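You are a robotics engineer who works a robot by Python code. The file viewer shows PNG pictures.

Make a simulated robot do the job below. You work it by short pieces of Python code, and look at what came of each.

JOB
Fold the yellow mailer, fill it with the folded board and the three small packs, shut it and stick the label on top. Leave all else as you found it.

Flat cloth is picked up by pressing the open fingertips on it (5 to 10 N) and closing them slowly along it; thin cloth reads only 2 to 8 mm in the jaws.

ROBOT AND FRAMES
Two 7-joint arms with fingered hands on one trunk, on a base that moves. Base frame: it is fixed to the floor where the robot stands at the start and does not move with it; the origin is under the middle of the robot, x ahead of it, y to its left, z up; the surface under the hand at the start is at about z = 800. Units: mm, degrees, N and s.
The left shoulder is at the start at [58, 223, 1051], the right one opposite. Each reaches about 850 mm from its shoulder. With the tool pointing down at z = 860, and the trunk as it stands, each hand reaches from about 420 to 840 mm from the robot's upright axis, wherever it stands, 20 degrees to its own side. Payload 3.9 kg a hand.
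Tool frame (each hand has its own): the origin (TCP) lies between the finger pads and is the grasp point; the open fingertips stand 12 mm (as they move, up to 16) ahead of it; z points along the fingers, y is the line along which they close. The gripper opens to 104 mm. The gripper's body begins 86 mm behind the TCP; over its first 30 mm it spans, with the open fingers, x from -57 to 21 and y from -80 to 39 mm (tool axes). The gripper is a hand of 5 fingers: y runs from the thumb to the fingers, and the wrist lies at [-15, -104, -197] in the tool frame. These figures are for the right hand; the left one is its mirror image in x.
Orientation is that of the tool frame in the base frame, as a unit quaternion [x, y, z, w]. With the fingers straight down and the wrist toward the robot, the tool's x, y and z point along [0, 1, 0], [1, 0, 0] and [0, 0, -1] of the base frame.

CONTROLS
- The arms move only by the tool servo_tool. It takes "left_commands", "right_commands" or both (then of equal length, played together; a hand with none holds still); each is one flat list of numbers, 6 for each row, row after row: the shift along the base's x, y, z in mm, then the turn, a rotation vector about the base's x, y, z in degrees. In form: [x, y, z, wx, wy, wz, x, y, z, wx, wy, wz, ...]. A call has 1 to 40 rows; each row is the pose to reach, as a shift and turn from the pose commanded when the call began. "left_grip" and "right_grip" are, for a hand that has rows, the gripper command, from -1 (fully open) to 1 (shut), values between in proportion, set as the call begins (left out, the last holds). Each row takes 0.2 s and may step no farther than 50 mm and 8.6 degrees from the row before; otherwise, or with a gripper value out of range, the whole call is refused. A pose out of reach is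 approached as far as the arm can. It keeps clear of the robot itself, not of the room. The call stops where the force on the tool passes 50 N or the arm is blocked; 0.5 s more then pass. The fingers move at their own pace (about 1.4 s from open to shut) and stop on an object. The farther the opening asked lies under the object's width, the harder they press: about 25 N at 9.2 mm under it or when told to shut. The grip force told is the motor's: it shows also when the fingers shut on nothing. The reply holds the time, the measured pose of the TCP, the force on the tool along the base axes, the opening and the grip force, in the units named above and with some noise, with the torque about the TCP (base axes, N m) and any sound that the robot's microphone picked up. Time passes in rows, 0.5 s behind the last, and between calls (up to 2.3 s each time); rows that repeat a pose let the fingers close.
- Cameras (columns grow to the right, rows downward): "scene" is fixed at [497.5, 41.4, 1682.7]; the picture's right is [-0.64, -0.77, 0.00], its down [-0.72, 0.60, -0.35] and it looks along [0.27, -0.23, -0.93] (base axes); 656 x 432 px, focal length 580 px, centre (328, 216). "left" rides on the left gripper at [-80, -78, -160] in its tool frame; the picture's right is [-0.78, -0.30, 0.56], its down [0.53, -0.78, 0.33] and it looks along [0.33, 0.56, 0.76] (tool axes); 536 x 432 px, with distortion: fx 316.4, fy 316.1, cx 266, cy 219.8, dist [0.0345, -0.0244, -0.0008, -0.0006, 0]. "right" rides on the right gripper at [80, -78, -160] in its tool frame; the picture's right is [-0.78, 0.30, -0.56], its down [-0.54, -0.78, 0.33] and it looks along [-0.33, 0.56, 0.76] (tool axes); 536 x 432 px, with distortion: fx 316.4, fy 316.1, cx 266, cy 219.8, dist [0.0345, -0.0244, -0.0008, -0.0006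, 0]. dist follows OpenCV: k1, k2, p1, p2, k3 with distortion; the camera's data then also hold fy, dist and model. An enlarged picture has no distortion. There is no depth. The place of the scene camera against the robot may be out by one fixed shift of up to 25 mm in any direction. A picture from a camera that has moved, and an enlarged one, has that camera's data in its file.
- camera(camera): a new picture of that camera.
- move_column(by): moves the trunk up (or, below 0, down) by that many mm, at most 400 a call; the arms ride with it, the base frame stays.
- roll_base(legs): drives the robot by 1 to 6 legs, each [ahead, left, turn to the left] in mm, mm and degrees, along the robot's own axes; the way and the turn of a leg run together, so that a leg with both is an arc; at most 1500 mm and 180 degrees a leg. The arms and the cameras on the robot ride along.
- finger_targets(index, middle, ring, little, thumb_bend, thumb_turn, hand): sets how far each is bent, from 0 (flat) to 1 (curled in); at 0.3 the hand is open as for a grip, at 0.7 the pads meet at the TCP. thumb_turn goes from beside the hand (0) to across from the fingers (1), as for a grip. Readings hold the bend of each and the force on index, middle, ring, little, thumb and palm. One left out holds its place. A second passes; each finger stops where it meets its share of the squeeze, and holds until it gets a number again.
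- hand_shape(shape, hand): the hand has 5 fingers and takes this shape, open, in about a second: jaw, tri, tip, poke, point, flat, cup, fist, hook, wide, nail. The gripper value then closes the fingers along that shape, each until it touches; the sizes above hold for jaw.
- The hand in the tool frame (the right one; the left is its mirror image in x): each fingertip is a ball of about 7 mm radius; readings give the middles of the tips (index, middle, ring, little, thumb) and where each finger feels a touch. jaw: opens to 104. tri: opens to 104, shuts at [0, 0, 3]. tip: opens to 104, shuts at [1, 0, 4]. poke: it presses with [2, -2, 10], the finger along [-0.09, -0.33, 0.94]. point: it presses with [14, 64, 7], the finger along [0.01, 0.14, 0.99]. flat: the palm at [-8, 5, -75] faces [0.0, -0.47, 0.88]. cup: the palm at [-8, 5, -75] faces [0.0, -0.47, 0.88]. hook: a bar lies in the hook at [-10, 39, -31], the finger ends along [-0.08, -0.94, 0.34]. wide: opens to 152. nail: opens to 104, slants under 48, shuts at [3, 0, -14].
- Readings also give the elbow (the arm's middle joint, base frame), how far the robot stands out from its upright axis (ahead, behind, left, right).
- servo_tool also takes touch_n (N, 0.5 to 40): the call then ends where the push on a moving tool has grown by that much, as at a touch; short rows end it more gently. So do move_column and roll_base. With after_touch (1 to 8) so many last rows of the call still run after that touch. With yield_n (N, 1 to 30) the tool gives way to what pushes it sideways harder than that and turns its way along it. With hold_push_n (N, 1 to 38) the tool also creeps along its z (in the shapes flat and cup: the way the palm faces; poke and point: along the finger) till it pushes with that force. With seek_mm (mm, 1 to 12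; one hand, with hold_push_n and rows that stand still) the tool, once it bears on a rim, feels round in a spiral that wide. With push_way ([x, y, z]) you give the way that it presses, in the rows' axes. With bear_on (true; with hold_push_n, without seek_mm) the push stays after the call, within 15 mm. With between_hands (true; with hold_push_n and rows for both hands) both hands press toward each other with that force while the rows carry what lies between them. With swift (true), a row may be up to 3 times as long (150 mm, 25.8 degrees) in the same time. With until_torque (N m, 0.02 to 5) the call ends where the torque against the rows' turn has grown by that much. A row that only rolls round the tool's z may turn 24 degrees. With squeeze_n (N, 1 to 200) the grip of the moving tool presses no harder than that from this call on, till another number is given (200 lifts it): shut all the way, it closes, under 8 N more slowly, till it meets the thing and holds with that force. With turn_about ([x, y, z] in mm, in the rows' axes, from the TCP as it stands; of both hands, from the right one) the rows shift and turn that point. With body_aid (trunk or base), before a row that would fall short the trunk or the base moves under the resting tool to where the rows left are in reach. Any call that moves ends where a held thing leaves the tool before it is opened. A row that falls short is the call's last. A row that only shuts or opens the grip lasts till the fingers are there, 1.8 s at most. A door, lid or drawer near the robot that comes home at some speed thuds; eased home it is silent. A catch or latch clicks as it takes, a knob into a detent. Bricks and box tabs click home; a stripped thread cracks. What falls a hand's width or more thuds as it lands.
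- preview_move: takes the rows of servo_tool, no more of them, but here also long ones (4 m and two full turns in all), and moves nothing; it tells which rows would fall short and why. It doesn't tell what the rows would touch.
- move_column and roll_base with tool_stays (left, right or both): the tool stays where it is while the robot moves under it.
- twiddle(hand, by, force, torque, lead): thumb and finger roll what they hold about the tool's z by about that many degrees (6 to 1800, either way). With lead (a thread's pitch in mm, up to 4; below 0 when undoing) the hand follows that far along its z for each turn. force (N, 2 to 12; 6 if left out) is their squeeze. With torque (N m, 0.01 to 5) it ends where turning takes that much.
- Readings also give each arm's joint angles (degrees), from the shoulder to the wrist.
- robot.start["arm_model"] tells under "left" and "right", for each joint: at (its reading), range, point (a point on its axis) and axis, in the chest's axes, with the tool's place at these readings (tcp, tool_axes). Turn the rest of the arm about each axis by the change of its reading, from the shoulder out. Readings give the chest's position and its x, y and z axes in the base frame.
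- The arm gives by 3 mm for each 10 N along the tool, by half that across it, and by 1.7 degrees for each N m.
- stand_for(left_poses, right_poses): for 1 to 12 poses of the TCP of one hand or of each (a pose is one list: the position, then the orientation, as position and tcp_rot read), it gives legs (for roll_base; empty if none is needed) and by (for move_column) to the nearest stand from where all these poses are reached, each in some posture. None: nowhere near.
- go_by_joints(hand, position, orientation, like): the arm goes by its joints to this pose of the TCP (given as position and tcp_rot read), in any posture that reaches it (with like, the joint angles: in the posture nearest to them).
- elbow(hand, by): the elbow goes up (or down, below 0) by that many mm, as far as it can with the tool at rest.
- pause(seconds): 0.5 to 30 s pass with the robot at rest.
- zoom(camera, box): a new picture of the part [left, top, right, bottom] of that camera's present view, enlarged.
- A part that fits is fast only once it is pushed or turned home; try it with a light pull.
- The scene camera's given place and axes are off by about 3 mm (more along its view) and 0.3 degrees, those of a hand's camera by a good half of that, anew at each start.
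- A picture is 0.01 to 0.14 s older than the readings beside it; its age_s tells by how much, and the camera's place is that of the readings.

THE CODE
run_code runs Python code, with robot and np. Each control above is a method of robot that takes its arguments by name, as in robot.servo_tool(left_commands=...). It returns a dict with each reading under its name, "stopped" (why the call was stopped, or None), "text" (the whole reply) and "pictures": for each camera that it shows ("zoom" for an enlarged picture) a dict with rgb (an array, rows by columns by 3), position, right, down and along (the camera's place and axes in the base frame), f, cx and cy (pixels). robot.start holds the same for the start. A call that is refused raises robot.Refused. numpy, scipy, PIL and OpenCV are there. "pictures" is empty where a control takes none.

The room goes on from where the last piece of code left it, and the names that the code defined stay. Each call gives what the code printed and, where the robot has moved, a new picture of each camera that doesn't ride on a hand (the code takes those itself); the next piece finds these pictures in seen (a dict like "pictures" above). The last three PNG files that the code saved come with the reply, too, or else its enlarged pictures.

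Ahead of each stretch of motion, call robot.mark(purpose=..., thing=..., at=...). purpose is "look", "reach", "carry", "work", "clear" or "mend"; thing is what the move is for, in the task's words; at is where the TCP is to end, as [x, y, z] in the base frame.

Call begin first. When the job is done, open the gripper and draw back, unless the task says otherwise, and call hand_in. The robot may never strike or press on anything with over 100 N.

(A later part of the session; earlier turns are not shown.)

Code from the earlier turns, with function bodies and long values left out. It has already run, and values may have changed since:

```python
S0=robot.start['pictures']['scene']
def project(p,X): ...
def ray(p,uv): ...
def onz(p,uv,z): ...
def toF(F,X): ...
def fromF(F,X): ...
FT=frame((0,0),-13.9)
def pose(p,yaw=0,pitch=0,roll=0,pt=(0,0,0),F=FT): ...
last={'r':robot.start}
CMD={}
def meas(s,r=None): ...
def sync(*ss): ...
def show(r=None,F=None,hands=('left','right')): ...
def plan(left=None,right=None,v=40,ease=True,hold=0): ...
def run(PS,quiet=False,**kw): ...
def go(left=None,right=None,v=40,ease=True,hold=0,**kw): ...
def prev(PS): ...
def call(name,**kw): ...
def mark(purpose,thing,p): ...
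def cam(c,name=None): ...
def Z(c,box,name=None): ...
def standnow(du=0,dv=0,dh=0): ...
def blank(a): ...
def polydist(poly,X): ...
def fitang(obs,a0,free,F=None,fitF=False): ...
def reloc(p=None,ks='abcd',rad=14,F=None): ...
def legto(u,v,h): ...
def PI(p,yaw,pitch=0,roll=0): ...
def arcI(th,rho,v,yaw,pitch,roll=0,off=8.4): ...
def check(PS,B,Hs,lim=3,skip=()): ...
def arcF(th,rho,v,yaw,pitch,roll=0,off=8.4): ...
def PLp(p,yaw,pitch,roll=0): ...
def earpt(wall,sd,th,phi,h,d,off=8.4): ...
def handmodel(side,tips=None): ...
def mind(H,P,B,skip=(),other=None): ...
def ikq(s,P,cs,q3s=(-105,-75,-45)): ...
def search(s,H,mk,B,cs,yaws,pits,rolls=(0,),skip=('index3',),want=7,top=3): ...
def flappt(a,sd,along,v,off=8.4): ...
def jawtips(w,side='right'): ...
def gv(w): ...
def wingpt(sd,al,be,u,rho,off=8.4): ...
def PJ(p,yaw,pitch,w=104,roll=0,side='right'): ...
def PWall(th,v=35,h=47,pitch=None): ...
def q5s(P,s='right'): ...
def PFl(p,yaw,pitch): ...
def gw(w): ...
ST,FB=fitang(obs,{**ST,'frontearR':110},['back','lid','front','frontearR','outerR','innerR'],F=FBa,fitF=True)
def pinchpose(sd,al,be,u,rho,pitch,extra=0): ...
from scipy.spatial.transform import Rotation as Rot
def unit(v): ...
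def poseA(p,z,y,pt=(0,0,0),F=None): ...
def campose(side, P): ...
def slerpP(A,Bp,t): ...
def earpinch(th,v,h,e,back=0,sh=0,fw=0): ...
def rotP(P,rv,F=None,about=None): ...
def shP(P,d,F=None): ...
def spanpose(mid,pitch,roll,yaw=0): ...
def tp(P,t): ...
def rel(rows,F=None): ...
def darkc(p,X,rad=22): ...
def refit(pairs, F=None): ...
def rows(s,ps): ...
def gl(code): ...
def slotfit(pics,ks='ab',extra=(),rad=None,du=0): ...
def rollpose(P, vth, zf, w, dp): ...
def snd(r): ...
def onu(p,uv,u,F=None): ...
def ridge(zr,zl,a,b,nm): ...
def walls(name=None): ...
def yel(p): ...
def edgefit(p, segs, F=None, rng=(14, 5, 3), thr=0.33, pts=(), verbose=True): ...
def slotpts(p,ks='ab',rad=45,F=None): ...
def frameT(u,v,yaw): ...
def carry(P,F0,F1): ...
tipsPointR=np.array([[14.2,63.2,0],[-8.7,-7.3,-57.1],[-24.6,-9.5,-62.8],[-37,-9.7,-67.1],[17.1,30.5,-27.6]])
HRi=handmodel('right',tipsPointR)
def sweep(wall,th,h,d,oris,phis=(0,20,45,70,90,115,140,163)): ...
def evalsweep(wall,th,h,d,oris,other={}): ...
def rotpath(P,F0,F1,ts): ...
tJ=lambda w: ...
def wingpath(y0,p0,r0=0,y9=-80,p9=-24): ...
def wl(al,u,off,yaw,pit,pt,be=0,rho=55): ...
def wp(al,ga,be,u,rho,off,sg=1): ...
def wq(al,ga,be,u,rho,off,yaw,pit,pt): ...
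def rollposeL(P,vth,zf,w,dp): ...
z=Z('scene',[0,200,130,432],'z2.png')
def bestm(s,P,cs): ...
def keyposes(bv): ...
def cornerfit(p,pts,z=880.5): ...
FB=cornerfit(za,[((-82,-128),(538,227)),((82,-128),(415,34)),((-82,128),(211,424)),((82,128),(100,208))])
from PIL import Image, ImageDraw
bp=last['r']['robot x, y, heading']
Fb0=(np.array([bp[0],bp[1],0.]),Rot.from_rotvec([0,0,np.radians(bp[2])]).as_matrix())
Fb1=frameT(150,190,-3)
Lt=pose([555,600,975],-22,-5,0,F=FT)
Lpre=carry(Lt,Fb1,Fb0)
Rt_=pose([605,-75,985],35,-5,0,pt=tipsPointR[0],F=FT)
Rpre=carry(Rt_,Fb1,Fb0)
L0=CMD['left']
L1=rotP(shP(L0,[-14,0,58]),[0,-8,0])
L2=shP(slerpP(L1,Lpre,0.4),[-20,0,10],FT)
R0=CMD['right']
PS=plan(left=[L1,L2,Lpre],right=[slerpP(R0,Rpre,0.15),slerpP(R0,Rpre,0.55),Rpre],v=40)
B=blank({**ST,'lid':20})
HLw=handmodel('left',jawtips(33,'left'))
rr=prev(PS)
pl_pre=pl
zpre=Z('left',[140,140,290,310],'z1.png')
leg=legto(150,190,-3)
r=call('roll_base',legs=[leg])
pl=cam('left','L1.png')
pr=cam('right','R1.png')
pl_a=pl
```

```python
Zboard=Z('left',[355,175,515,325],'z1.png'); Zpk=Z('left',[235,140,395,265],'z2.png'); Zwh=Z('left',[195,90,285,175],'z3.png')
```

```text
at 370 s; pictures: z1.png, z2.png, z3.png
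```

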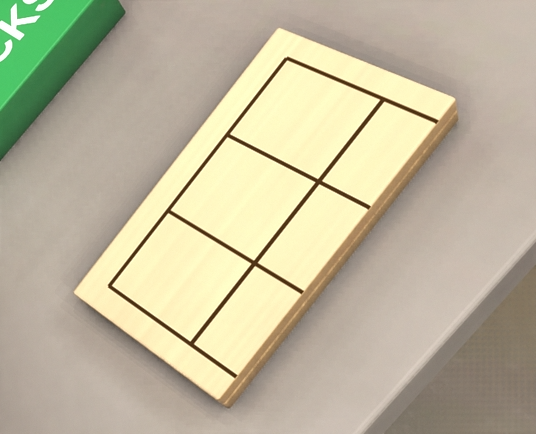

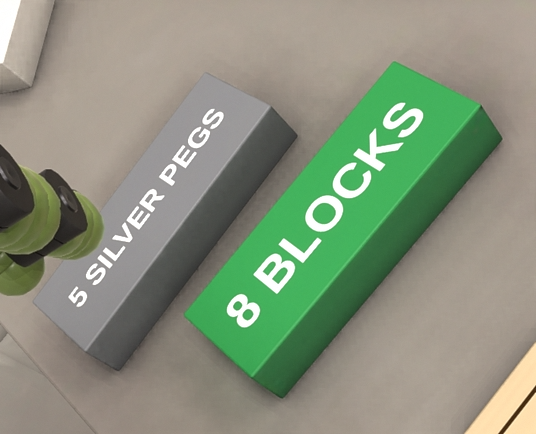

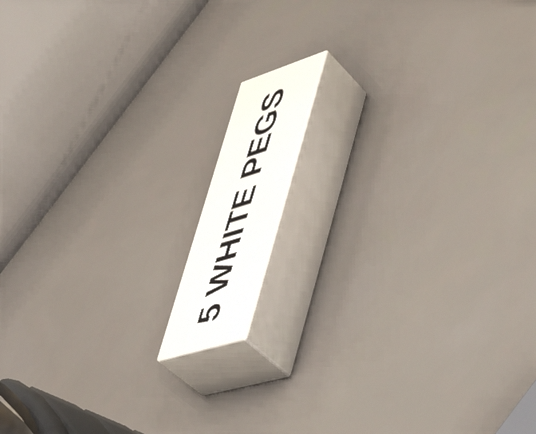

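```python
from scipy.optimize import least_squares as lsq
def blk(x,c):
    u,v,yaw,W_,L_,H_=x; a=np.radians(yaw); R=np.array([[np.cos(a),-np.sin(a)],[np.sin(a),np.cos(a)]])
    q=np.array([u,v])+R@np.array([c[0]*W_/2,c[1]*L_/2]); return fromF(FT,np.array([q[0],q[1],800+c[2]*H_]))
def fitblk(obs,x0):
    def f(x): return np.concatenate([(np.array(project(p,blk(x,c)))-uv)*np.linalg.norm(blk(x,c)-np.array(p['position']))/p['f'] for p,c,uv in obs])
    s=lsq(f,x0); print(s.x.round(1),'err',np.abs(s.fun).max().round(1)); return s.x
IT={}
IT['board']=fitblk([(Zboard,(1,-1,1),(278,28)),(Zboard,(-1,-1,1),(455,97)),(Zboard,(1,1,1),(74,292)),(Zboard,(-1,1,1),(222,403)),(Zboard,(-1,-1,0),(459,121)),(Zboard,(-1,1,0),(230,408))],[560,510,0,75,150,14])
IT['green']=fitblk([(Zpk,(1,-1,1),(393,61)),(Zpk,(-1,-1,1),(481,105)),(Zpk,(1,1,1),(183,315)),(Zpk,(-1,1,1),(254,379)),(Zpk,(-1,-1,0),(503,138)),(Zpk,(-1,1,0),(281,398)),(z,(1,-1,1),(136,363)),(z,(-1,-1,1),(145,406))],[670,510,0,40,130,30])
IT['grey']=fitblk([(Zpk,(1,-1,1),(206,71)),(Zpk,(-1,-1,1),(271,108)),(Zpk,(1,1,1),(32,302)),(Zpk,(-1,1,1),(85,351)),(Zpk,(-1,-1,0),(298,136)),(Zpk,(-1,1,0),(118,371)),(z,(1,-1,1),(49,296)),(z,(-1,-1,1),(63,339))],[740,540,0,40,130,30])
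IT['white']=fitblk([(Zwh,(1,-1,1),(241,82)),(Zwh,(-1,-1,1),(328,51)),(Zwh,(1,1,1),(157,360)),(Zwh,(-1,1,1),(246,340)),(Zwh,(-1,-1,0),(366,92)),(Zwh,(-1,1,0),(291,377)),(Zwh,(1,1,0),(205,395)),(z,(1,-1,1),(7,42)),(z,(-1,-1,1),(40,60))],[910,500,30,40,130,30])
print('sign foot',[toF(FT,onz(pl_a,np.array(uv,float),800)).round() for uv in ((256,82),(325,92))])
```

```text
[559.7 503.    3.2  57.4 114.8  15.4] err 0.9
[674.7 519.5  -1.3  39.  122.8  17.7] err 7.1
[744.1 558.1   2.   38.8 120.   22.5] err 2.3
[938.  511.4  35.4  38.8 119.   23.1] err 2.6
sign foot [array([1025.,  408.,  800.]), array([838., 384., 800.])]
at 370 s; pictures: none, as the robot has not moved
```

```python
IT['green']=fitblk([(Zpk,(1,-1,1),(393,61)),(Zpk,(-1,-1,1),(481,105)),(Zpk,(1,1,1),(183,315)),(Zpk,(-1,1,1),(254,379)),(Zpk,(-1,-1,0),(503,138)),(Zpk,(-1,1,0),(281,398))],[670,510,0,40,130,30])
IT['grey']=fitblk([(Zpk,(1,-1,1),(206,71)),(Zpk,(-1,-1,1),(271,108)),(Zpk,(1,1,1),(32,302)),(Zpk,(-1,1,1),(85,351)),(Zpk,(-1,-1,0),(298,136)),(Zpk,(-1,1,0),(118,371))],[740,540,0,40,130,30])
IT['white']=fitblk([(Zwh,(1,-1,1),(241,82)),(Zwh,(-1,-1,1),(328,51)),(Zwh,(1,1,1),(157,360)),(Zwh,(-1,1,1),(246,340)),(Zwh,(-1,-1,0),(366,92)),(Zwh,(-1,1,0),(291,377)),(Zwh,(1,1,0),(205,395))],[910,500,30,40,130,30])
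def drawblks(p,xs,name,scale=1):
    im=Image.fromarray(np.asarray(p['rgb']).astype(np.uint8)); im=im.resize((int(im.width*scale),int(im.height*scale)),Image.BICUBIC); d=ImageDraw.Draw(im)
    for x in xs:
        for h in (0,1):
            q=[tuple((np.array(project(p,blk(x,(a,b,h))))+0.5)*scale-0.5) for a,b in ((1,1),(1,-1),(-1,-1),(-1,1),(1,1))]; d.line(q,fill=(255,0,0) if h else (0,0,255),width=1)
    im.save(name)
zs=Z('scene',[0,340,120,432]); drawblks(zs,IT.values(),'z1.png',1.5)
zs2=Z('scene',[0,210,70,290]); drawblks(zs2,IT.values(),'z2.png',1.5)
drawblks(zpre,IT.values(),'z3.png',1.5)
```

```text
[674.4 521.1  -0.2  42.2 119.5  21.6] err 0.4
[744.9 558.6   2.5  41.4 119.1  22.7] err 0.5
[939.1 511.8  36.   40.9 119.3  23.1] err 0.5
at 370 s; pictures: z1.png, z2.png, z3.png
```

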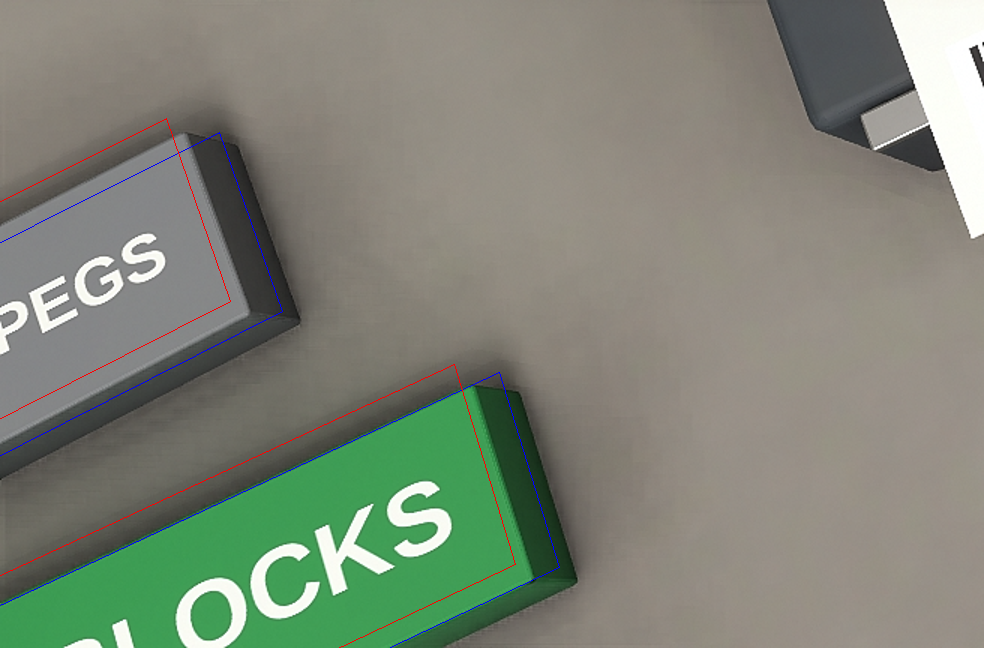

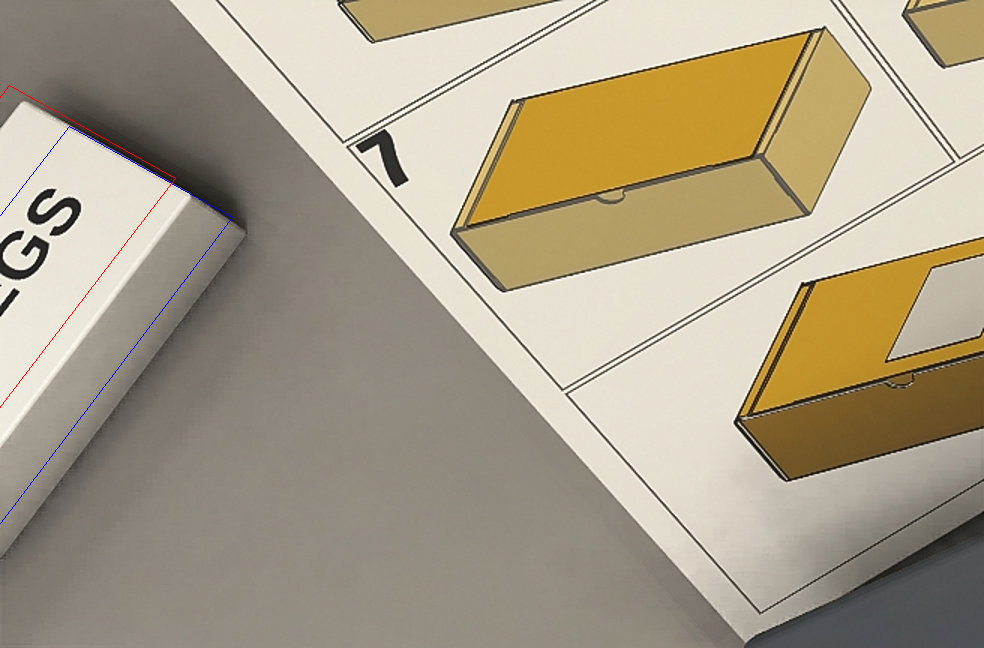

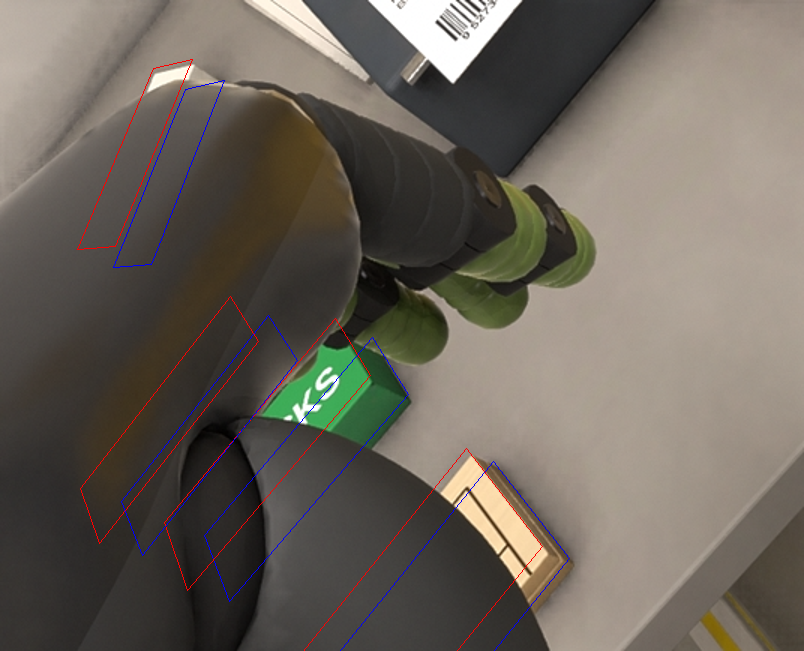

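```python
def grasp(x,z,dx=5,dy=0,pitch=0,roll=0,dyaw=0):
    a=np.radians(x[2]); c=np.array([x[0],x[1]])+np.array([np.cos(a),np.sin(a)])*dy-np.array([-np.sin(a),np.cos(a)])*dx
    return pose([c[0],c[1],z],x[2]+dyaw,pitch,roll,F=FT)
G=grasp(IT['board'],814.5); mark('reach','folded board',G)
PS=plan(left=[shP(G,[0,14,62]),shP(G,[0,0,18]),G],v=32); rr=prev(PS)
if 'every row' in rr['text']:
    r=run(PS,left_grip=gv(80)); print([tp(meas('left'),t)[2].round(1) for t in r['left_fingertips']])
    pl=cam('left','L1.png')
```

```text
8 rows: every row is in reach
left fingertips at the last pose, as now bent (base frame): [[717.0, 332.0, 811.0], [723.0, 349.0, 810.0], [726.0, 365.0, 814.0], [728.0, 380.0, 833.0], [605.0, 360.0, 813.0]]
t 372.5 stopped: None
left [559.  495.9 814.8] ypr [2.9 0.3 0.1] F [ 0.9  0.5 -1.1] w 79.0 jaw ff [0.0, 0.0, 0.0, 0.1, 0.1, 0.0] q [114, 89, -114, 139, 50, -65, 66]
[np.float64(810.1), np.float64(810.7), np.float64(815.0), np.float64(828.2), np.float64(811.7)]
at 372 s; pictures: scene, L1.png
```

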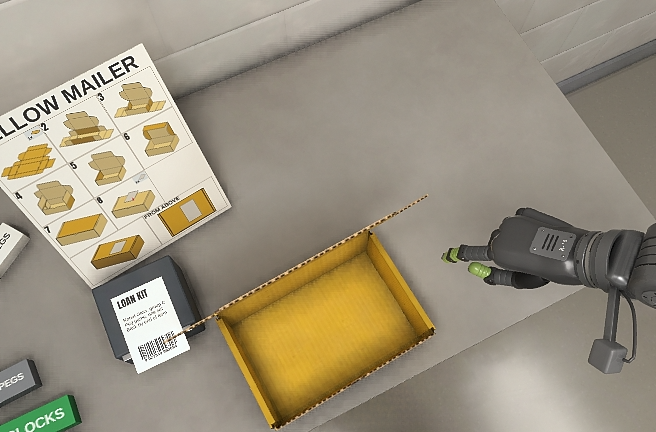

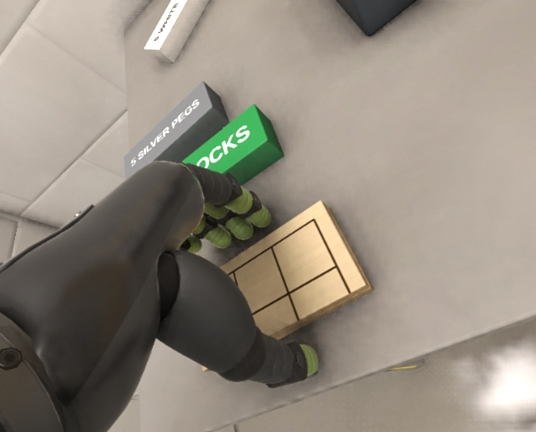

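```python
G2=shP(G,[0,0,-2]); r=go(left=[G2],hold=2,left_grip=1,squeeze_n=14)
OFFL=np.array([3,2,0.])
def inbox(u,v,z,yaw,pitch=0,roll=0):
    P=pose([u,v,z],yaw,pitch,roll,F=FB); return (P[0]+FT[1]@OFFL,P[1])
Pb_=inbox(6,-5,815.5,0); mark('carry','folded board',Pb_)
if r['left_width']>45:
    r=go(left=[shP(G2,[0,0,30]),shP(G2,[3,-22,85])],v=25); pl=cam('left','L1.png')
```

```text
t 373.5 stopped: None
left [559.6 496.4 813.1] ypr [2.9 0.3 0.1] F [-0.1 -0.3  0.1] w 56.0 jaw ff [0.7, 0.8, 0.0, 0.1, 1.3, 0.1] q [114, 89, -114, 139, 49, -65, 66]
  > left_mean force: [0.04, 0.27, -0.03]
  > left_touch: [[-6.6, 28.6, 4.0], [10.8, 27.5, 3.7], -, -, [-0.6, -29.9, 3.3]]
  > right_mean force: [-0.09, -0.32, 0.1]
t 375.1 stopped: None
left [563.7 474.7 899.1] ypr [2.9 0.3 0.1] F [ 0.3 -0.1 -1. ] w 51.2 jaw ff [7.3, 4.2, 2.0, 0.0, 13.3, 0.0] q [121, 84, -102, 140, 66, -77, 64]
  > left_touch: [[-6.1, 27.7, 3.7], [11.0, 28.0, 3.9], [27.5, 27.6, 0.2], -, [-0.8, -29.9, 3.7]]
at 375 s; pictures: scene, L1.png
```

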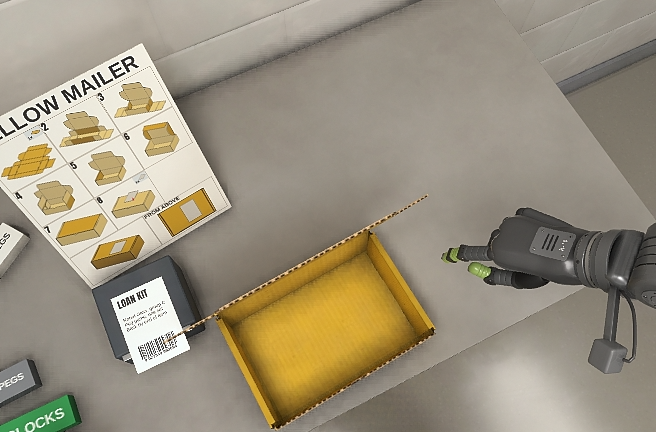

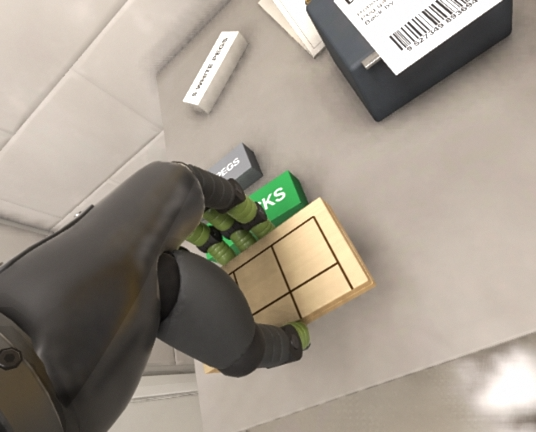

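```python
B=blank({**ST,'lid':14}); HLg=handmodel('left',jawtips(56,'left'))
way=[inbox(-22,235,916,0),inbox(-12,70,916,0),inbox(0,-3,900,0),inbox(5,-5,850,0),shP(Pb_,[0,0,5])]
PS=plan(left=way,v=42); print(check(PS,B,{'left':HLg,'right':HRi},lim=5)); rr=prev(PS)
if 'every row' in rr['text']:
    r=run(PS,quiet=True); r=go(left=[shP(Pb_,[0,0,-3])],v=3,touch_n=3); pl=cam('left','L1.png')
```

```text
11 {'left': {'middle1-lid': 3, 'middle2-lid': 3}} (102, 'cam', 'palm')
12 {'left': {'middle1-lid': 1, 'middle2-lid': 1, 'ring1-lid': 4, 'ring2-lid': 4}} (78, 'cam', 'palm')
13 {'left': {'middle1-lid': 3, 'middle2-lid': 3}} (72, 'cam', 'index1')
3
17 rows: every row is in reach
left fingertips at the last pose, as now bent (base frame): [[653.0, -75.0, 817.0], [656.0, -58.0, 817.0], [659.0, -42.0, 821.0], [657.0, -27.0, 833.0], [587.0, -59.0, 818.0]]
t 381.2 stopped: stopped in row 4 (left hand): the force on the tool changed by as much as was asked; the commanded pose now lies on the row's line, as far along as the tool got
left [620.6  86.2 817.3] ypr [ 3.9 -0.1  0.1] F [-0.2  0.7  1.2] w 50.9 jaw ff [7.1, 4.2, 2.0, 0.0, 12.9, 0.0] q [107, 2, -105, 101, 59, -86, 110]
  > left_touch: [[-5.7, 27.5, 4.4], [11.2, 28.1, 3.7], [26.5, 27.2, 0.0], -, [0.2, -30.2, 2.4]]
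at 381 s; pictures: scene, L1.png
```

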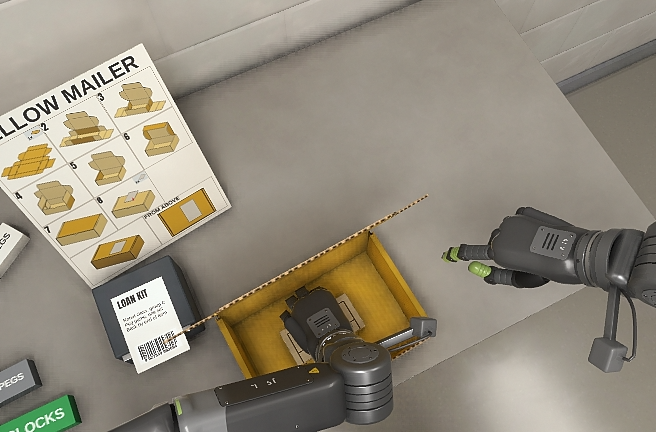

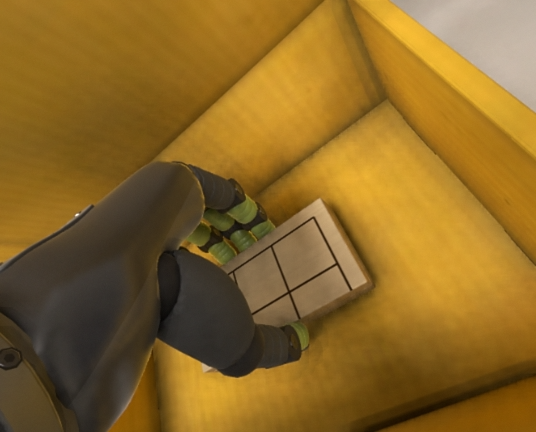

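```python
mark('clear','folded board',inbox(-15,20,910,0))
r=call('servo_tool',left_commands=[0,0,0.5,0,0,0]*1,left_grip=gv(68)); sync('left')
Gg=grasp(IT['green'],815,dx=11,dy=-1,roll=3)
way=[inbox(2,-5,850,0),inbox(-12,0,900,0),inbox(-24,80,916,0),inbox(-26,260,914,-1),shP(Gg,[-40,-45,80],FT),shP(Gg,[0,0,32]),Gg]
PS=plan(left=way,v=46); HLg=handmodel('left',jawtips(68,'left')); print(check(PS,B,{'left':HLg,'right':HRi},lim=2)); rr=prev(PS)
if 'every row' in rr['text']:
    n=5; r=run({'left':PS['left'][:n]},quiet=True)
    mark('reach','green pack',Gg)
    r=run({'left':PS['left'][n:]},left_grip=gv(56)); pl=cam('left','L1.png')
```

```text
0
18 rows: every row is in reach
left fingertips at the last pose, as now bent (base frame): [[813.0, 320.0, 810.0], [817.0, 336.0, 810.0], [821.0, 352.0, 815.0], [824.0, 366.0, 828.0], [734.0, 346.0, 811.0]]
t 387.0 stopped: None
left [671.3 512.9 813.8] ypr [-0.3  0.1  2.7] F [-0.3  0.4  0.1] w 55.1 jaw ff [0.0, 0.0, 0.1, 0.0, 0.1, 0.1] q [104, 74, -104, 116, 55, -58, 55]
at 387 s; pictures: scene, L1.png
```

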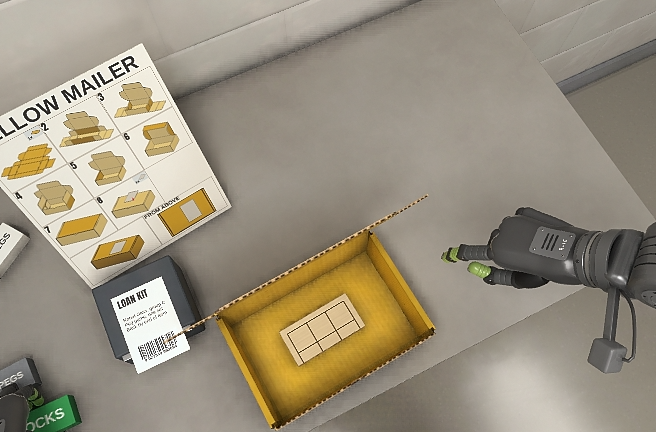

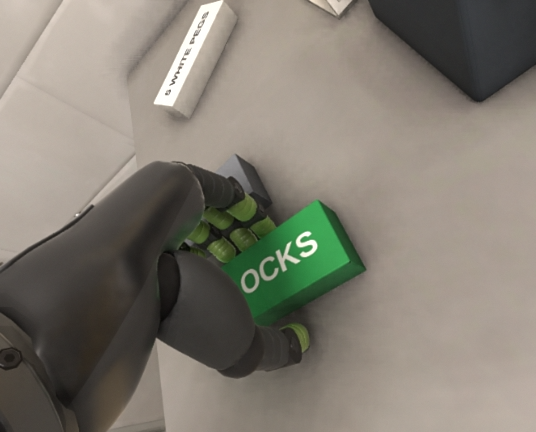

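```python
ps=seen['scene'] if False else cam('scene')
c=np.array([toF(FB,onz(ps,np.array(uv,float),818.3)) for uv in ((346,294),(365,330),(298,366),(280,331))]); bc=c.mean(0); print(c.round(1),bc.round(1))
r=go(left=[Gg],hold=3,left_grip=1,squeeze_n=14); PL=meas('left')
def held(x,PL):
    c=blk(x,(0,0,0)); Ri=FT[1]@Rot.from_rotvec([0,0,np.radians(x[2])]).as_matrix()
    t=PL[1].T@(c-PL[0]); t[1]=-0.7
    return t,PL[1].T@Ri
def place(h,u,v,z,yaw):
    t,Rr=h; Ri=FB[1]@Rot.from_rotvec([0,0,np.radians(yaw)]).as_matrix(); R=Ri@Rr.T
    return (fromF(FB,np.array([u,v,z],float))+FT[1]@OFFL-R@t,R)
hg=held(IT['green'],PL); print(hg[0].round(1))
Pp=place(hg,bc[0]-3,bc[1]-31,818.5,-90)
way=[shP(Gg,[0,0,28]),rotP(shP(Gg,[-55,-50,88],FT),[0,0,-15]),place(hg,-35,255,905,-60),place(hg,-22,70,905,-88),place(hg,-8,bc[1]-28,885,-90),shP(Pp,[-1,0,30]),shP(Pp,[0,0,5])]
PS=plan(left=way,v=45); HLg=handmodel('left',jawtips(42,'left')); print(check(PS,B,{'left':HLg,'right':HRi},lim=5)); 
# lowest pack corner against the walls
for Q in PS['left']:
    Ri=Q[1]@hg[1]; cs_=[toF(FB,Q[0]+Q[1]@hg[0]+Ri@np.array([a*21,b*60,0])) for a in (-1,1) for b in (-1,1)]; cs_=np.array(cs_)
    if cs_[:,1].min()<300: print(cs_[:,0].min().round(),cs_[:,0].max().round(),cs_[:,1].min().round(),cs_[:,1].max().round(),cs_[:,2].min().round())
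rr=prev(PS)
```

```text
[[ 34.  -55.3 818.3]
 [-26.8 -52.  818.3]
 [-22.7  59.1 818.3]
 [ 34.8  57.8 818.3]] [  4.8   2.4 818.3]
t 389.4 stopped: None
left [671.1 512.3 814.4] ypr [-0.3  0.1  2.7] F [ 0.8 -0.9  0.8] w 35.5 jaw ff [6.9, 4.4, 2.1, 0.2, 13.6, 0.0] q [104, 74, -104, 116, 55, -58, 55]
  > left_mean force: [0.13, -0.08, -0.04]
  > left_touch: [[-5.5, 20.5, 3.5], [11.0, 19.3, 4.2], [27.6, 17.3, 0.3], -, [-1.7, -22.6, 3.6]]
  > right_mean force: [0.08, 0.12, -0.15]
[ 8.1 -0.7 14.8]
16 {'left': {'wristjoint-tuck': 5}} (108, 'middle1', 'index3')
17 {'left': {'wristjoint-tuck': -3}} (84, 'middle1', 'index3')
18 {'left': {'wristjoint-tuck': -5}} (82, 'middle1', 'index3')
19 {'left': {'wristjoint-tuck': -7}} (96, 'middle1', 'index3')
20 {'left': {'wristjoint-lid': 0, 'wristjoint-tuck': -5}} (105, 'palm', 'index3')
21 {'left': {'wristjoint-lid': -2, 'wristjoint-tuck': -3}} (111, 'palm', 'index3')
6
-37.0 60.0 286.0 410.0 896.0
-58.0 49.0 267.0 388.0 900.0
-76.0 39.0 248.0 362.0 903.0
-89.0 32.0 227.0 332.0 905.0
-95.0 31.0 204.0 299.0 905.0
-95.0 32.0 173.0 258.0 905.0
-93.0 34.0 137.0 211.0 905.0
-89.0 37.0 99.0 163.0 905.0
-83.0 40.0 64.0 116.0 905.0
-77.0 44.0 30.0 75.0 904.0
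-71.0 50.0 -9.0 35.0 899.0
-66.0 54.0 -37.0 6.0 891.0
-64.0 56.0 -46.0 -4.0 880.0
-57.0 63.0 -48.0 -6.0 855.0
-55.0 65.0 -48.0 -6.0 837.0
-55.0 65.0 -48.0 -6.0 823.0
22 rows: every row is in reach
left fingertips at the last pose, as now bent (base frame): [[594.0, -107.0, 832.0], [611.0, -109.0, 833.0], [628.0, -111.0, 838.0], [642.0, -111.0, 851.0], [608.0, -57.0, 834.0]]
at 389 s; pictures: scene
```

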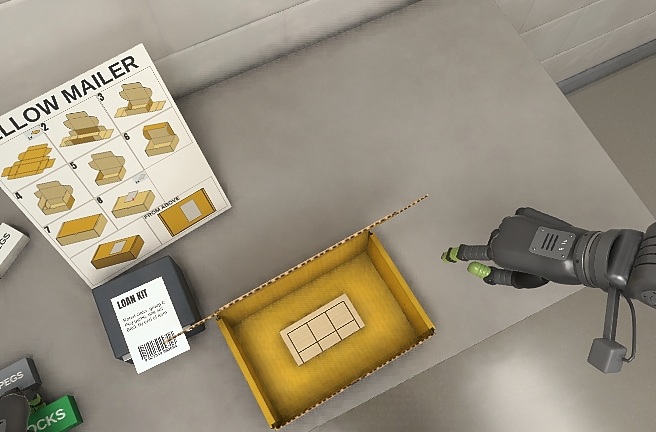

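```python
Pp=place(hg,bc[0]-4,bc[1]-31,818.5,-83)
way=[shP(Gg,[0,0,28]),rotP(shP(Gg,[-55,-50,88],FT),[0,0,-15]),place(hg,-38,255,905,-55),place(hg,-26,70,905,-78),place(hg,-11,bc[1]-28,885,-82),shP(Pp,[-2,0,30]),shP(Pp,[0,0,5])]
PS=plan(left=way,v=45); print(check(PS,B,{'left':HLg,'right':HRi},lim=4))
mark('carry','green pack',Pp)
r=run(PS,quiet=True); r=go(left=[shP(Pp,[0,0,-4])],v=3,touch_n=3); pl=cam('left','L1.png')
```

```text
0
t 395.3 stopped: stopped in row 4 (left hand): the force on the tool changed by as much as was asked; the commanded pose now lies on the row's line, as far along as the tool got
left [606.7  61.9 832.5] ypr [-78.7   0.5   2.6] F [-0.8  0.8  1.2] w 33.8 jaw ff [6.3, 4.8, 2.0, 1.1, 13.5, 0.0] q [103, 16, -99, 97, 86, -46, 8]
  > left_touch: [[-5.8, 19.2, 4.2], [9.4, 18.6, 3.3], [27.7, 18.0, 0.3], [43.5, 17.8, -8.2], [1.3, -22.7, 3.0]]
at 395 s; pictures: scene, L1.png
```

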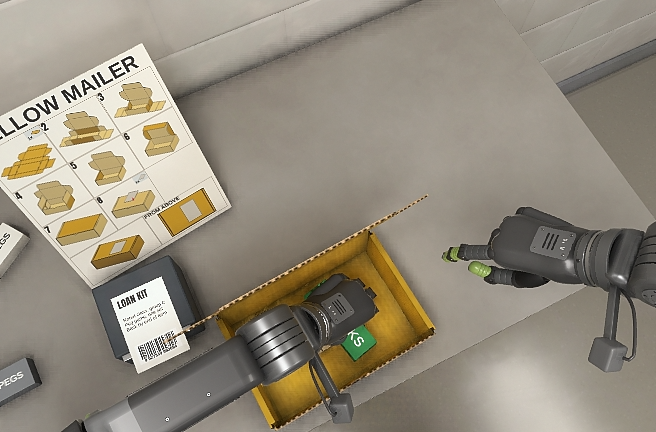

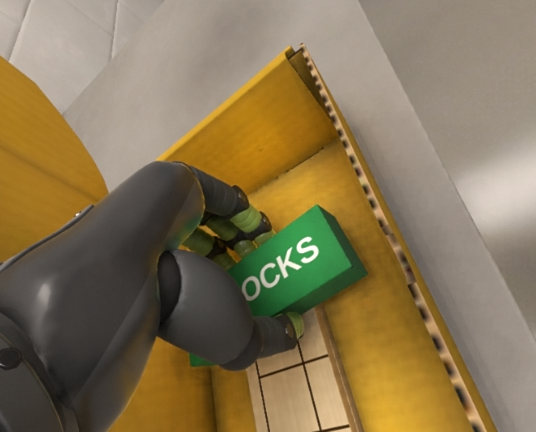

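```python
mark('clear','green pack',shP(Pp,[-15,20,75]))
r=call('servo_tool',left_commands=[0,0,0.5,0,0,0]*1,left_grip=gv(56)); sync('left')
Gy=grasp(IT['grey'],815,dx=9,dy=0,roll=3)
way=[shP(Pp,[-3,0,32]),place(hg,-14,bc[1]-22,888,-80),place(hg,-28,75,903,-70),place(hg,-38,255,903,-42),rotP(shP(Gy,[-75,-60,78],FT),[0,0,-10]),shP(Gy,[0,0,32]),Gy]
PS=plan(left=way,v=46); HLg=handmodel('left',jawtips(56,'left')); print(check(PS,B,{'left':HLg,'right':HRi},lim=2)); rr=prev(PS)
if 'every row' in rr['text']:
    mark('reach','grey pack',Gy)
    r=run(PS); pl=cam('left','L1.png'); zs=Z('scene',[240,260,400,400],'z1.png')
```

```text
0
21 rows: every row is in reach
left fingertips at the last pose, as now bent (base frame): [[887.0, 343.0, 812.0], [891.0, 359.0, 813.0], [894.0, 376.0, 818.0], [899.0, 389.0, 830.0], [818.0, 363.0, 813.0]]
t 401.5 stopped: None
left [745.3 553.6 815.8] ypr [ 2.2 -0.3  2.9] F [-0.1  0.6 -0.3] w 56.3 jaw ff [0.0, 0.1, 0.0, 0.0, 0.0, 0.0] q [108, 67, -108, 97, 63, -52, 46]
at 401 s; pictures: scene, L1.png, z1.png
```

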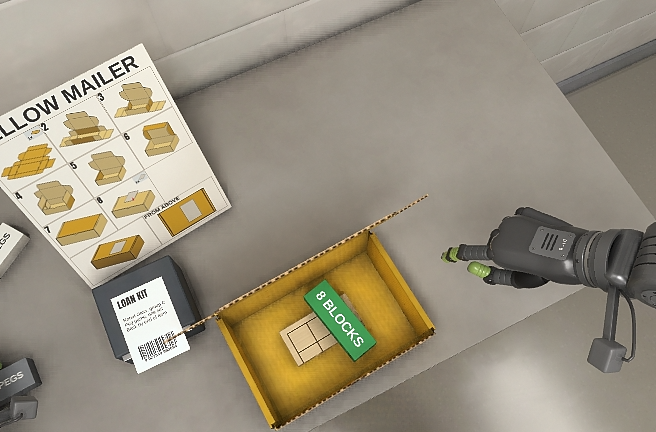

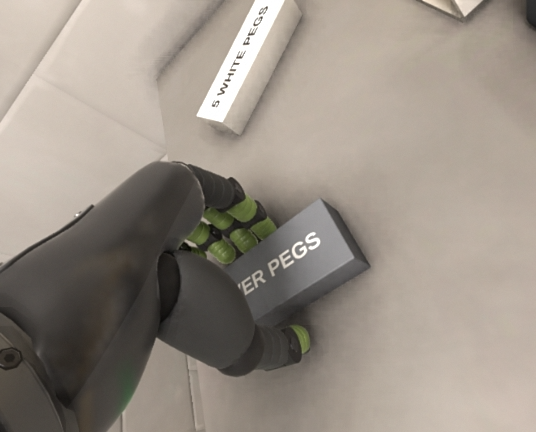

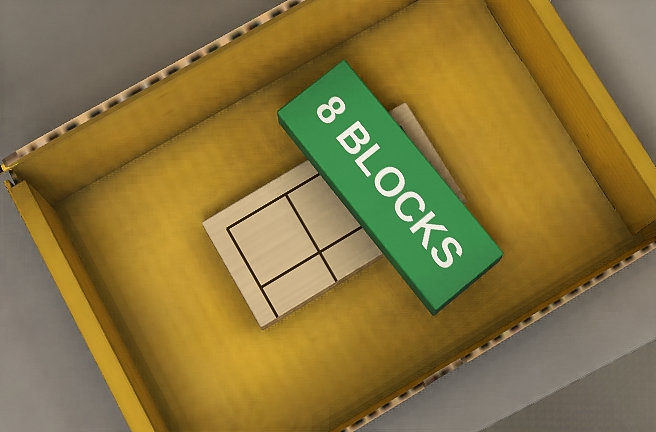

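```python
c=np.array([toF(FB,onz(zs,np.array(uv,float),840.5)) for uv in ((345,60),(503,256),(434,311),(278,113))]); gc=c.mean(0); print(c.round(1),gc.round(1))
Zwh2=Z('left',[180,0,320,145],'z2.png')
r=go(left=[Gy],hold=3,left_grip=1,squeeze_n=14); PL=meas('left')
hy=held(IT['grey'],PL); print(hy[0].round(1))
Pp=place(hy,bc[0]-4,gc[1]+65,818.5,-83)
way=[shP(Gy,[0,0,28]),rotP(shP(Gy,[-90,-60,88],FT),[0,0,-15]),place(hy,-38,265,905,-55),place(hy,-26,120,905,-78),place(hy,-11,gc[1]+68,885,-82),shP(Pp,[-2,0,30]),shP(Pp,[0,0,5])]
PS=plan(left=way,v=45); HLg=handmodel('left',jawtips(42,'left')); print(check(PS,B,{'left':HLg,'right':HRi},lim=4)); rr=prev(PS)
if 'every row' in rr['text'] and r['left_width']>25:
    mark('carry','grey pack',Pp)
    r=run(PS,quiet=True); r=go(left=[shP(Pp,[0,0,-4])],v=3,touch_n=3); pl=cam('left','L1.png')
```

```text
[[ 64.1 -36.9 840.5]
 [-53.6 -53.8 840.5]
 [-59.  -13.2 840.5]
 [ 57.5   3.8 840.5]] [  2.2 -25.  840.5]
t 403.4 stopped: None
left [745.5 553.5 815.5] ypr [ 2.2 -0.3  2.9] F [ 0.8  0.3 -0.6] w 35.2 jaw ff [6.9, 3.7, 2.1, 0.0, 12.7, 0.1] q [108, 67, -108, 97, 63, -52, 46]
  > left_mean force: [0.08, 0.05, 0.13]
  > left_touch: [[-7.6, 20.0, 3.9], [10.8, 19.5, 3.8], [27.2, 18.2, -0.9], -, [-0.6, -22.0, 2.7]]
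  > right_mean force: [0.2, -0.1, -0.09]
[ 4.4 -0.7 15.7]
0
21 rows: every row is in reach
left fingertips at the last pose, as now bent (base frame): [[611.0, -43.0, 836.0], [628.0, -43.0, 837.0], [644.0, -42.0, 842.0], [658.0, -41.0, 854.0], [619.0, 9.0, 837.0]]
t 409.1 stopped: stopped in row 3 (left hand): the force on the tool changed by as much as was asked; the commanded pose now lies on the row's line, as far along as the tool got
left [605.  129.1 841. ] ypr [-79.2  -0.7   2.8] F [ 0.8  0.7 -0.8] w 35.4 jaw ff [7.1, 3.9, 2.3, 0.0, 13.3, 0.1] q [105, 28, -100, 106, 88, -44, 3]
  > left_touch: [[-7.2, 20.5, 4.6], [11.3, 18.9, 4.3], [27.0, 19.3, -0.4], -, [-0.1, -22.4, 3.3]]
at 409 s; pictures: scene, z2.png, L1.png
```

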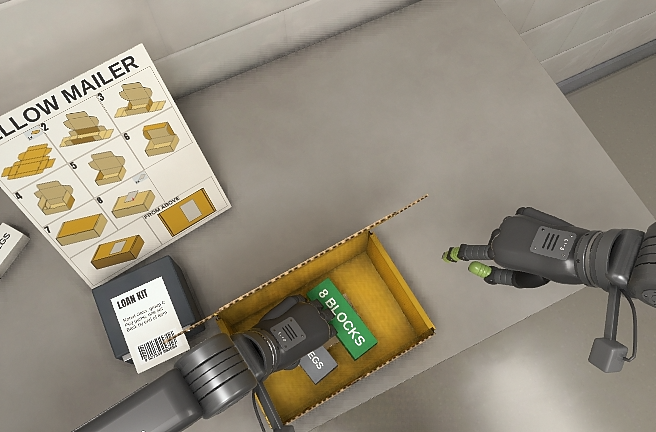

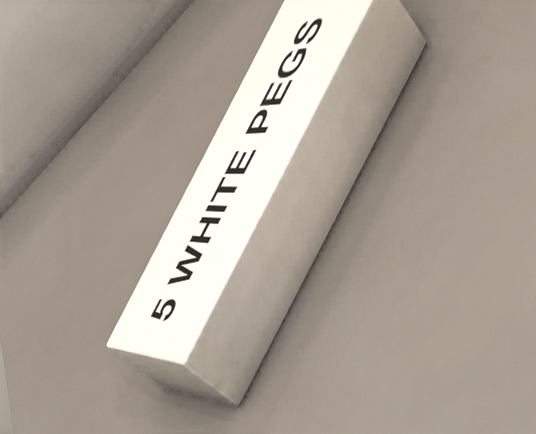

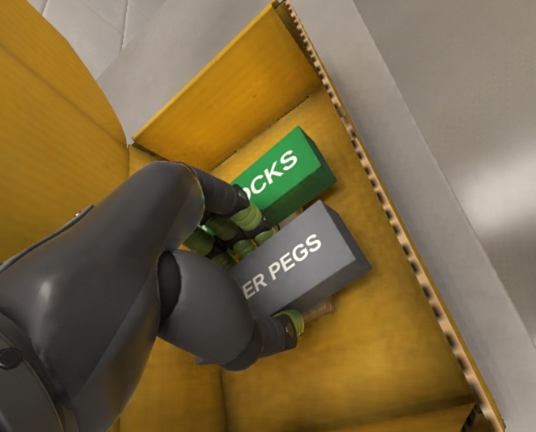

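```python
sync('left'); print(toF(FB,CMD['left'][0]).round(1),toF(FB,Pp[0]).round(1))
r=go(left=[shP(Pp,[0,0,-4])],v=3,touch_n=4); pl=cam('left','L1.png'); zs=Z('scene',[240,260,400,400],'z1.png')
```

```text
[ -2.1  39.3 841. ] [ -1.1  40.5 834. ]
t 410.8 stopped: stopped in row 5 (left hand): the force on the tool changed by as much as was asked; the commanded pose now lies on the row's line, as far along as the tool got
left [605.2 132.  833.8] ypr [-79.3  -0.3   3. ] F [-0.4 -0.5  1.8] w 34.9 jaw ff [6.8, 4.2, 2.3, 0.1, 13.1, 0.0] q [104, 28, -100, 106, 87, -44, 3]
  > left_touch: [[-5.8, 20.5, 3.2], [10.0, 18.9, 4.2], [27.2, 18.6, -0.4], -, [2.0, -22.7, 3.0]]
at 411 s; pictures: scene, L1.png, z1.png
```

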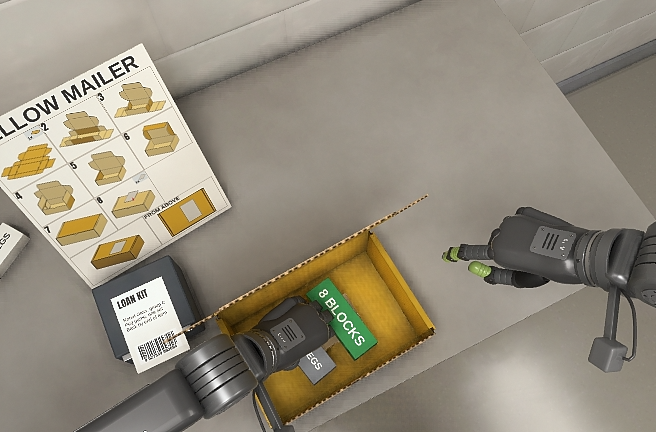

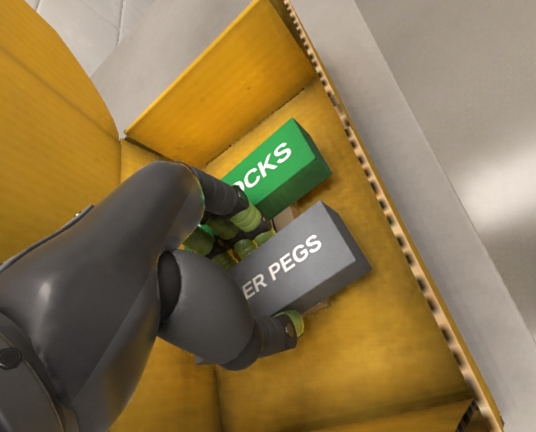

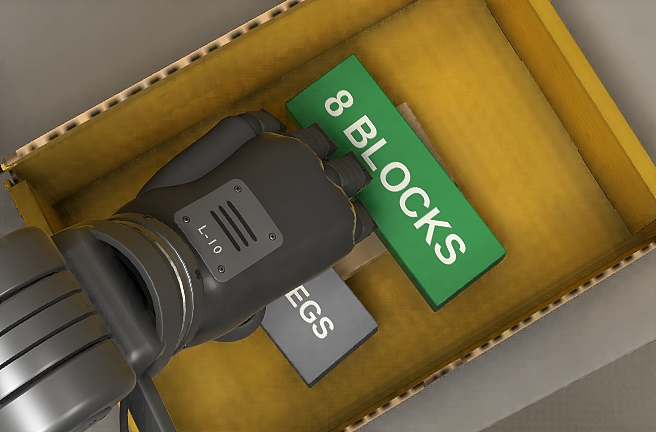

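```python
IT['white']=fitblk([(Zwh,(1,-1,1),(241,82)),(Zwh,(-1,-1,1),(328,51)),(Zwh,(1,1,1),(157,360)),(Zwh,(-1,1,1),(246,340)),(Zwh,(-1,-1,0),(366,92)),(Zwh,(-1,1,0),(291,377)),(Zwh,(1,1,0),(205,395)),(Zwh2,(1,1,1),(107,346)),(Zwh2,(-1,1,1),(186,364)),(Zwh2,(-1,1,0),(238,405)),(Zwh2,(-1,-1,0),(427,42))],IT['white'])
# sign plane from its lower edge and the top corners
A_=toF(FT,onz(S0,np.array([231,207.]),800)); B_=np.array([838,384,800.]); print(A_.round())
def rayT(p,uv):
    d=ray(p,np.array(uv,float)); d=d[1] if isinstance(d,tuple) else d
    return toF(FT,np.array(p['position'],float)),FT[1].T@np.asarray(d)
e=unit(B_-A_); o,d=rayT(pl_pre,(54,50)); t=((B_-o)@e)/(d@e); TL=o+d*t; o,d=rayT(ps,(142,44)); t=((A_-o)@e)/(d@e); print('top left',TL.round(),'top right',(o+d*t).round())
N_,X_,r_=handmodel('left',jawtips(66,'left')); X_=np.array(X_); r_=np.array(r_); N_=np.array(N_)
def signgap(P):
    W=np.array([toF(FT,P[0]+P[1]@x) for x in X_]); ab=TL-B_; n=unit(np.cross(e,ab)); 
    s=np.clip((W-B_)@ab/(ab@ab),0,1); w=np.minimum((W-B_)@e,0); Q=B_+s[:,None]*ab+w[:,None]*e
    d=np.linalg.norm(W-Q,axis=1)-r_; i=d.argmin(); return round(d[i]),str(N_[i])
cs=standnow()
for dy in (0,-8,-14):
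  for pit in (0,-8):
    for rol in (0,-8,-14):
        P=grasp(IT['white'],816,dx=4,pitch=pit,roll=rol,dyaw=dy); print(dy,pit,rol,signgap(P),signgap(shP(P,[0,0,35])),bestm('left',P,cs))
```

```text
[937.9 511.9  36.   41.  119.   23.1] err 1.4
[858. 149. 800.]
top left [ 698.  372. 1088.] top right [ 973.  159. 1103.]
0 0 0 (76, 'wristjoint') (89, 'wristjoint') -99
0 0 -8 (80, 'wristjoint') (91, 'wristjoint') 27
0 0 -14 (86, 'wristjoint') (95, 'wristjoint') 34
0 -8 0 (45, 'wristjoint') (58, 'wristjoint') 33
0 -8 -8 (52, 'wristjoint') (62, 'wristjoint') 42
0 -8 -14 (61, 'wristjoint') (69, 'wristjoint') 46
-8 0 0 (81, 'wristjoint') (93, 'wristjoint') 15
-8 0 -8 (91, 'wristjoint') (101, 'wristjoint') 27
-8 0 -14 (101, 'wristjoint') (109, 'wristjoint') 32
-8 -8 0 (52, 'wristjoint') (63, 'wristjoint') 37
-8 -8 -8 (66, 'wristjoint') (75, 'wristjoint') 43
-8 -8 -14 (79, 'wristjoint') (86, 'wristjoint') 46
-14 0 0 (87, 'wristjoint') (98, 'wristjoint') 18
-14 0 -8 (101, 'wristjoint') (110, 'wristjoint') 26
-14 0 -14 (113, 'wristjoint') (121, 'wristjoint') 29
-14 -8 0 (61, 'wristjoint') (71, 'wristjoint') 39
-14 -8 -8 (78, 'wristjoint') (86, 'wristjoint') 43
-14 -8 -14 (87, 'cam') (100, 'wristjoint') 44
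at 411 s; pictures: none, as the robot has not moved
```

```python
TL=np.array([973,159,1103.])+(B_-A_); print(TL.round(),project(pl_pre,fromF(FT,TL)).round())
for dy in (0,-8,-14):
  for pit in (0,-5):
    for rol in (-6,-12,-16):
        P=grasp(IT['white'],816,dx=4,pitch=pit,roll=rol,dyaw=dy); print(dy,pit,rol,signgap(P),signgap(shP(P,[0,0,35])),bestm('left',P,cs),[toF(FT,P[0]+P[1]@t)[2].round() for t in jawtips(42,'left')])
```

```text
[ 953.  394. 1103.] [32. 27.]
0 0 -6 (-7, 'cam') (0, 'cam') 23 [np.float64(813.0), np.float64(811.0), np.float64(813.0), np.float64(826.0), np.float64(814.0)]
0 0 -12 (12, 'cam') (19, 'cam') 32 [np.float64(814.0), np.float64(810.0), np.float64(811.0), np.float64(822.0), np.float64(814.0)]
0 0 -16 (26, 'cam') (32, 'cam') 36 [np.float64(814.0), np.float64(809.0), np.float64(809.0), np.float64(819.0), np.float64(814.0)]
0 -5 -6 (-8, 'cam') (4, 'cam') 35 [np.float64(815.0), np.float64(813.0), np.float64(816.0), np.float64(829.0), np.float64(811.0)]
0 -5 -12 (11, 'cam') (21, 'cam') 41 [np.float64(816.0), np.float64(812.0), np.float64(813.0), np.float64(824.0), np.float64(811.0)]
0 -5 -16 (24, 'cam') (34, 'cam') 44 [np.float64(816.0), np.float64(812.0), np.float64(811.0), np.float64(821.0), np.float64(811.0)]
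-8 0 -6 (5, 'cam') (14, 'cam') 25 [np.float64(813.0), np.float64(811.0), np.float64(813.0), np.float64(826.0), np.float64(814.0)]
-8 0 -12 (24, 'cam') (32, 'cam') 31 [np.float64(814.0), np.float64(810.0), np.float64(811.0), np.float64(822.0), np.float64(814.0)]
-8 0 -16 (38, 'cam') (45, 'cam') 34 [np.float64(814.0), np.float64(809.0), np.float64(809.0), np.float64(819.0), np.float64(814.0)]
-8 -5 -6 (8, 'cam') (20, 'cam') 37 [np.float64(815.0), np.float64(813.0), np.float64(816.0), np.float64(829.0), np.float64(811.0)]
-8 -5 -12 (27, 'cam') (36, 'cam') 41 [np.float64(816.0), np.float64(812.0), np.float64(813.0), np.float64(824.0), np.float64(811.0)]
-8 -5 -16 (39, 'cam') (48, 'cam') 43 [np.float64(816.0), np.float64(812.0), np.float64(811.0), np.float64(821.0), np.float64(811.0)]
-14 0 -6 (15, 'cam') (25, 'cam') 25 [np.float64(813.0), np.float64(811.0), np.float64(813.0), np.float64(826.0), np.float64(814.0)]
-14 0 -12 (34, 'cam') (42, 'cam') 29 [np.float64(814.0), np.float64(810.0), np.float64(811.0), np.float64(822.0), np.float64(814.0)]
-14 0 -16 (47, 'cam') (54, 'cam') 30 [np.float64(814.0), np.float64(809.0), np.float64(809.0), np.float64(819.0), np.float64(814.0)]
-14 -5 -6 (21, 'cam') (32, 'cam') 37 [np.float64(815.0), np.float64(813.0), np.float64(816.0), np.float64(829.0), np.float64(811.0)]
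-14 -5 -12 (38, 'cam') (48, 'cam') 39 [np.float64(816.0), np.float64(812.0), np.float64(813.0), np.float64(824.0), np.float64(811.0)]
-14 -5 -16 (50, 'cam') (59, 'cam') 40 [np.float64(816.0), np.float64(812.0), np.float64(811.0), np.float64(821.0), np.float64(811.0)]
at 411 s; pictures: none, as the robot has not moved
```

```python
mark('clear','grey pack',shP(Pp,[-15,20,75]))
r=call('servo_tool',left_commands=rel([[0,1.5,0.5]]),left_grip=gv(49)); sync('left'); Pc=CMD['left']
Gw=grasp(IT['white'],817.5,dx=1,pitch=-2,roll=-17,dyaw=-5)
Hw=rotP(shP(Gw,[-55,8,62],FT),[0,0,-8])
way=[shP(Pc,[-2,0,32]),place(hy,-14,gc[1]+72,888,-80),place(hy,-28,140,903,-68),place(hy,-36,290,903,-38),pose([730,500,905],5,-2,-10,F=FT),Hw]
PS=plan(left=way,v=46); HLg=handmodel('left',jawtips(52,'left')); print(check(PS,B,{'left':HLg,'right':HRi},lim=2),min(signgap(Q)[0] for Q in PS['left']),signgap(Gw)); rr=prev(PS)
if 'every row' in rr['text']:
    mark('reach','white pack',Gw)
    n=4; r=run({'left':PS['left'][:n]},quiet=True); r=run({'left':PS['left'][n:]},left_grip=gv(72)); pl=cam('left','L1.png'); zs=Z('scene',[240,260,400,400],'z1.png')
```

```text
0 111 (40, 'cam')
23 rows: every row is in reach
left fingertips at the last pose, as now bent (base frame): [[1013.0, 289.0, 877.0], [1010.0, 304.0, 872.0], [1009.0, 323.0, 871.0], [1007.0, 341.0, 878.0], [949.0, 285.0, 874.0]]
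t 417.5 stopped: None
left [882.1 519.4 878.7] ypr [ 23.   -1.8 -16.9] F [-0.6 -0.1  0.2] w 72.7 jaw ff [0.0, 0.0, 0.0, 0.1, 0.0, 0.0] q [105, 48, -101, 66, 76, -48, 57]
at 418 s; pictures: scene, L1.png, z1.png
```

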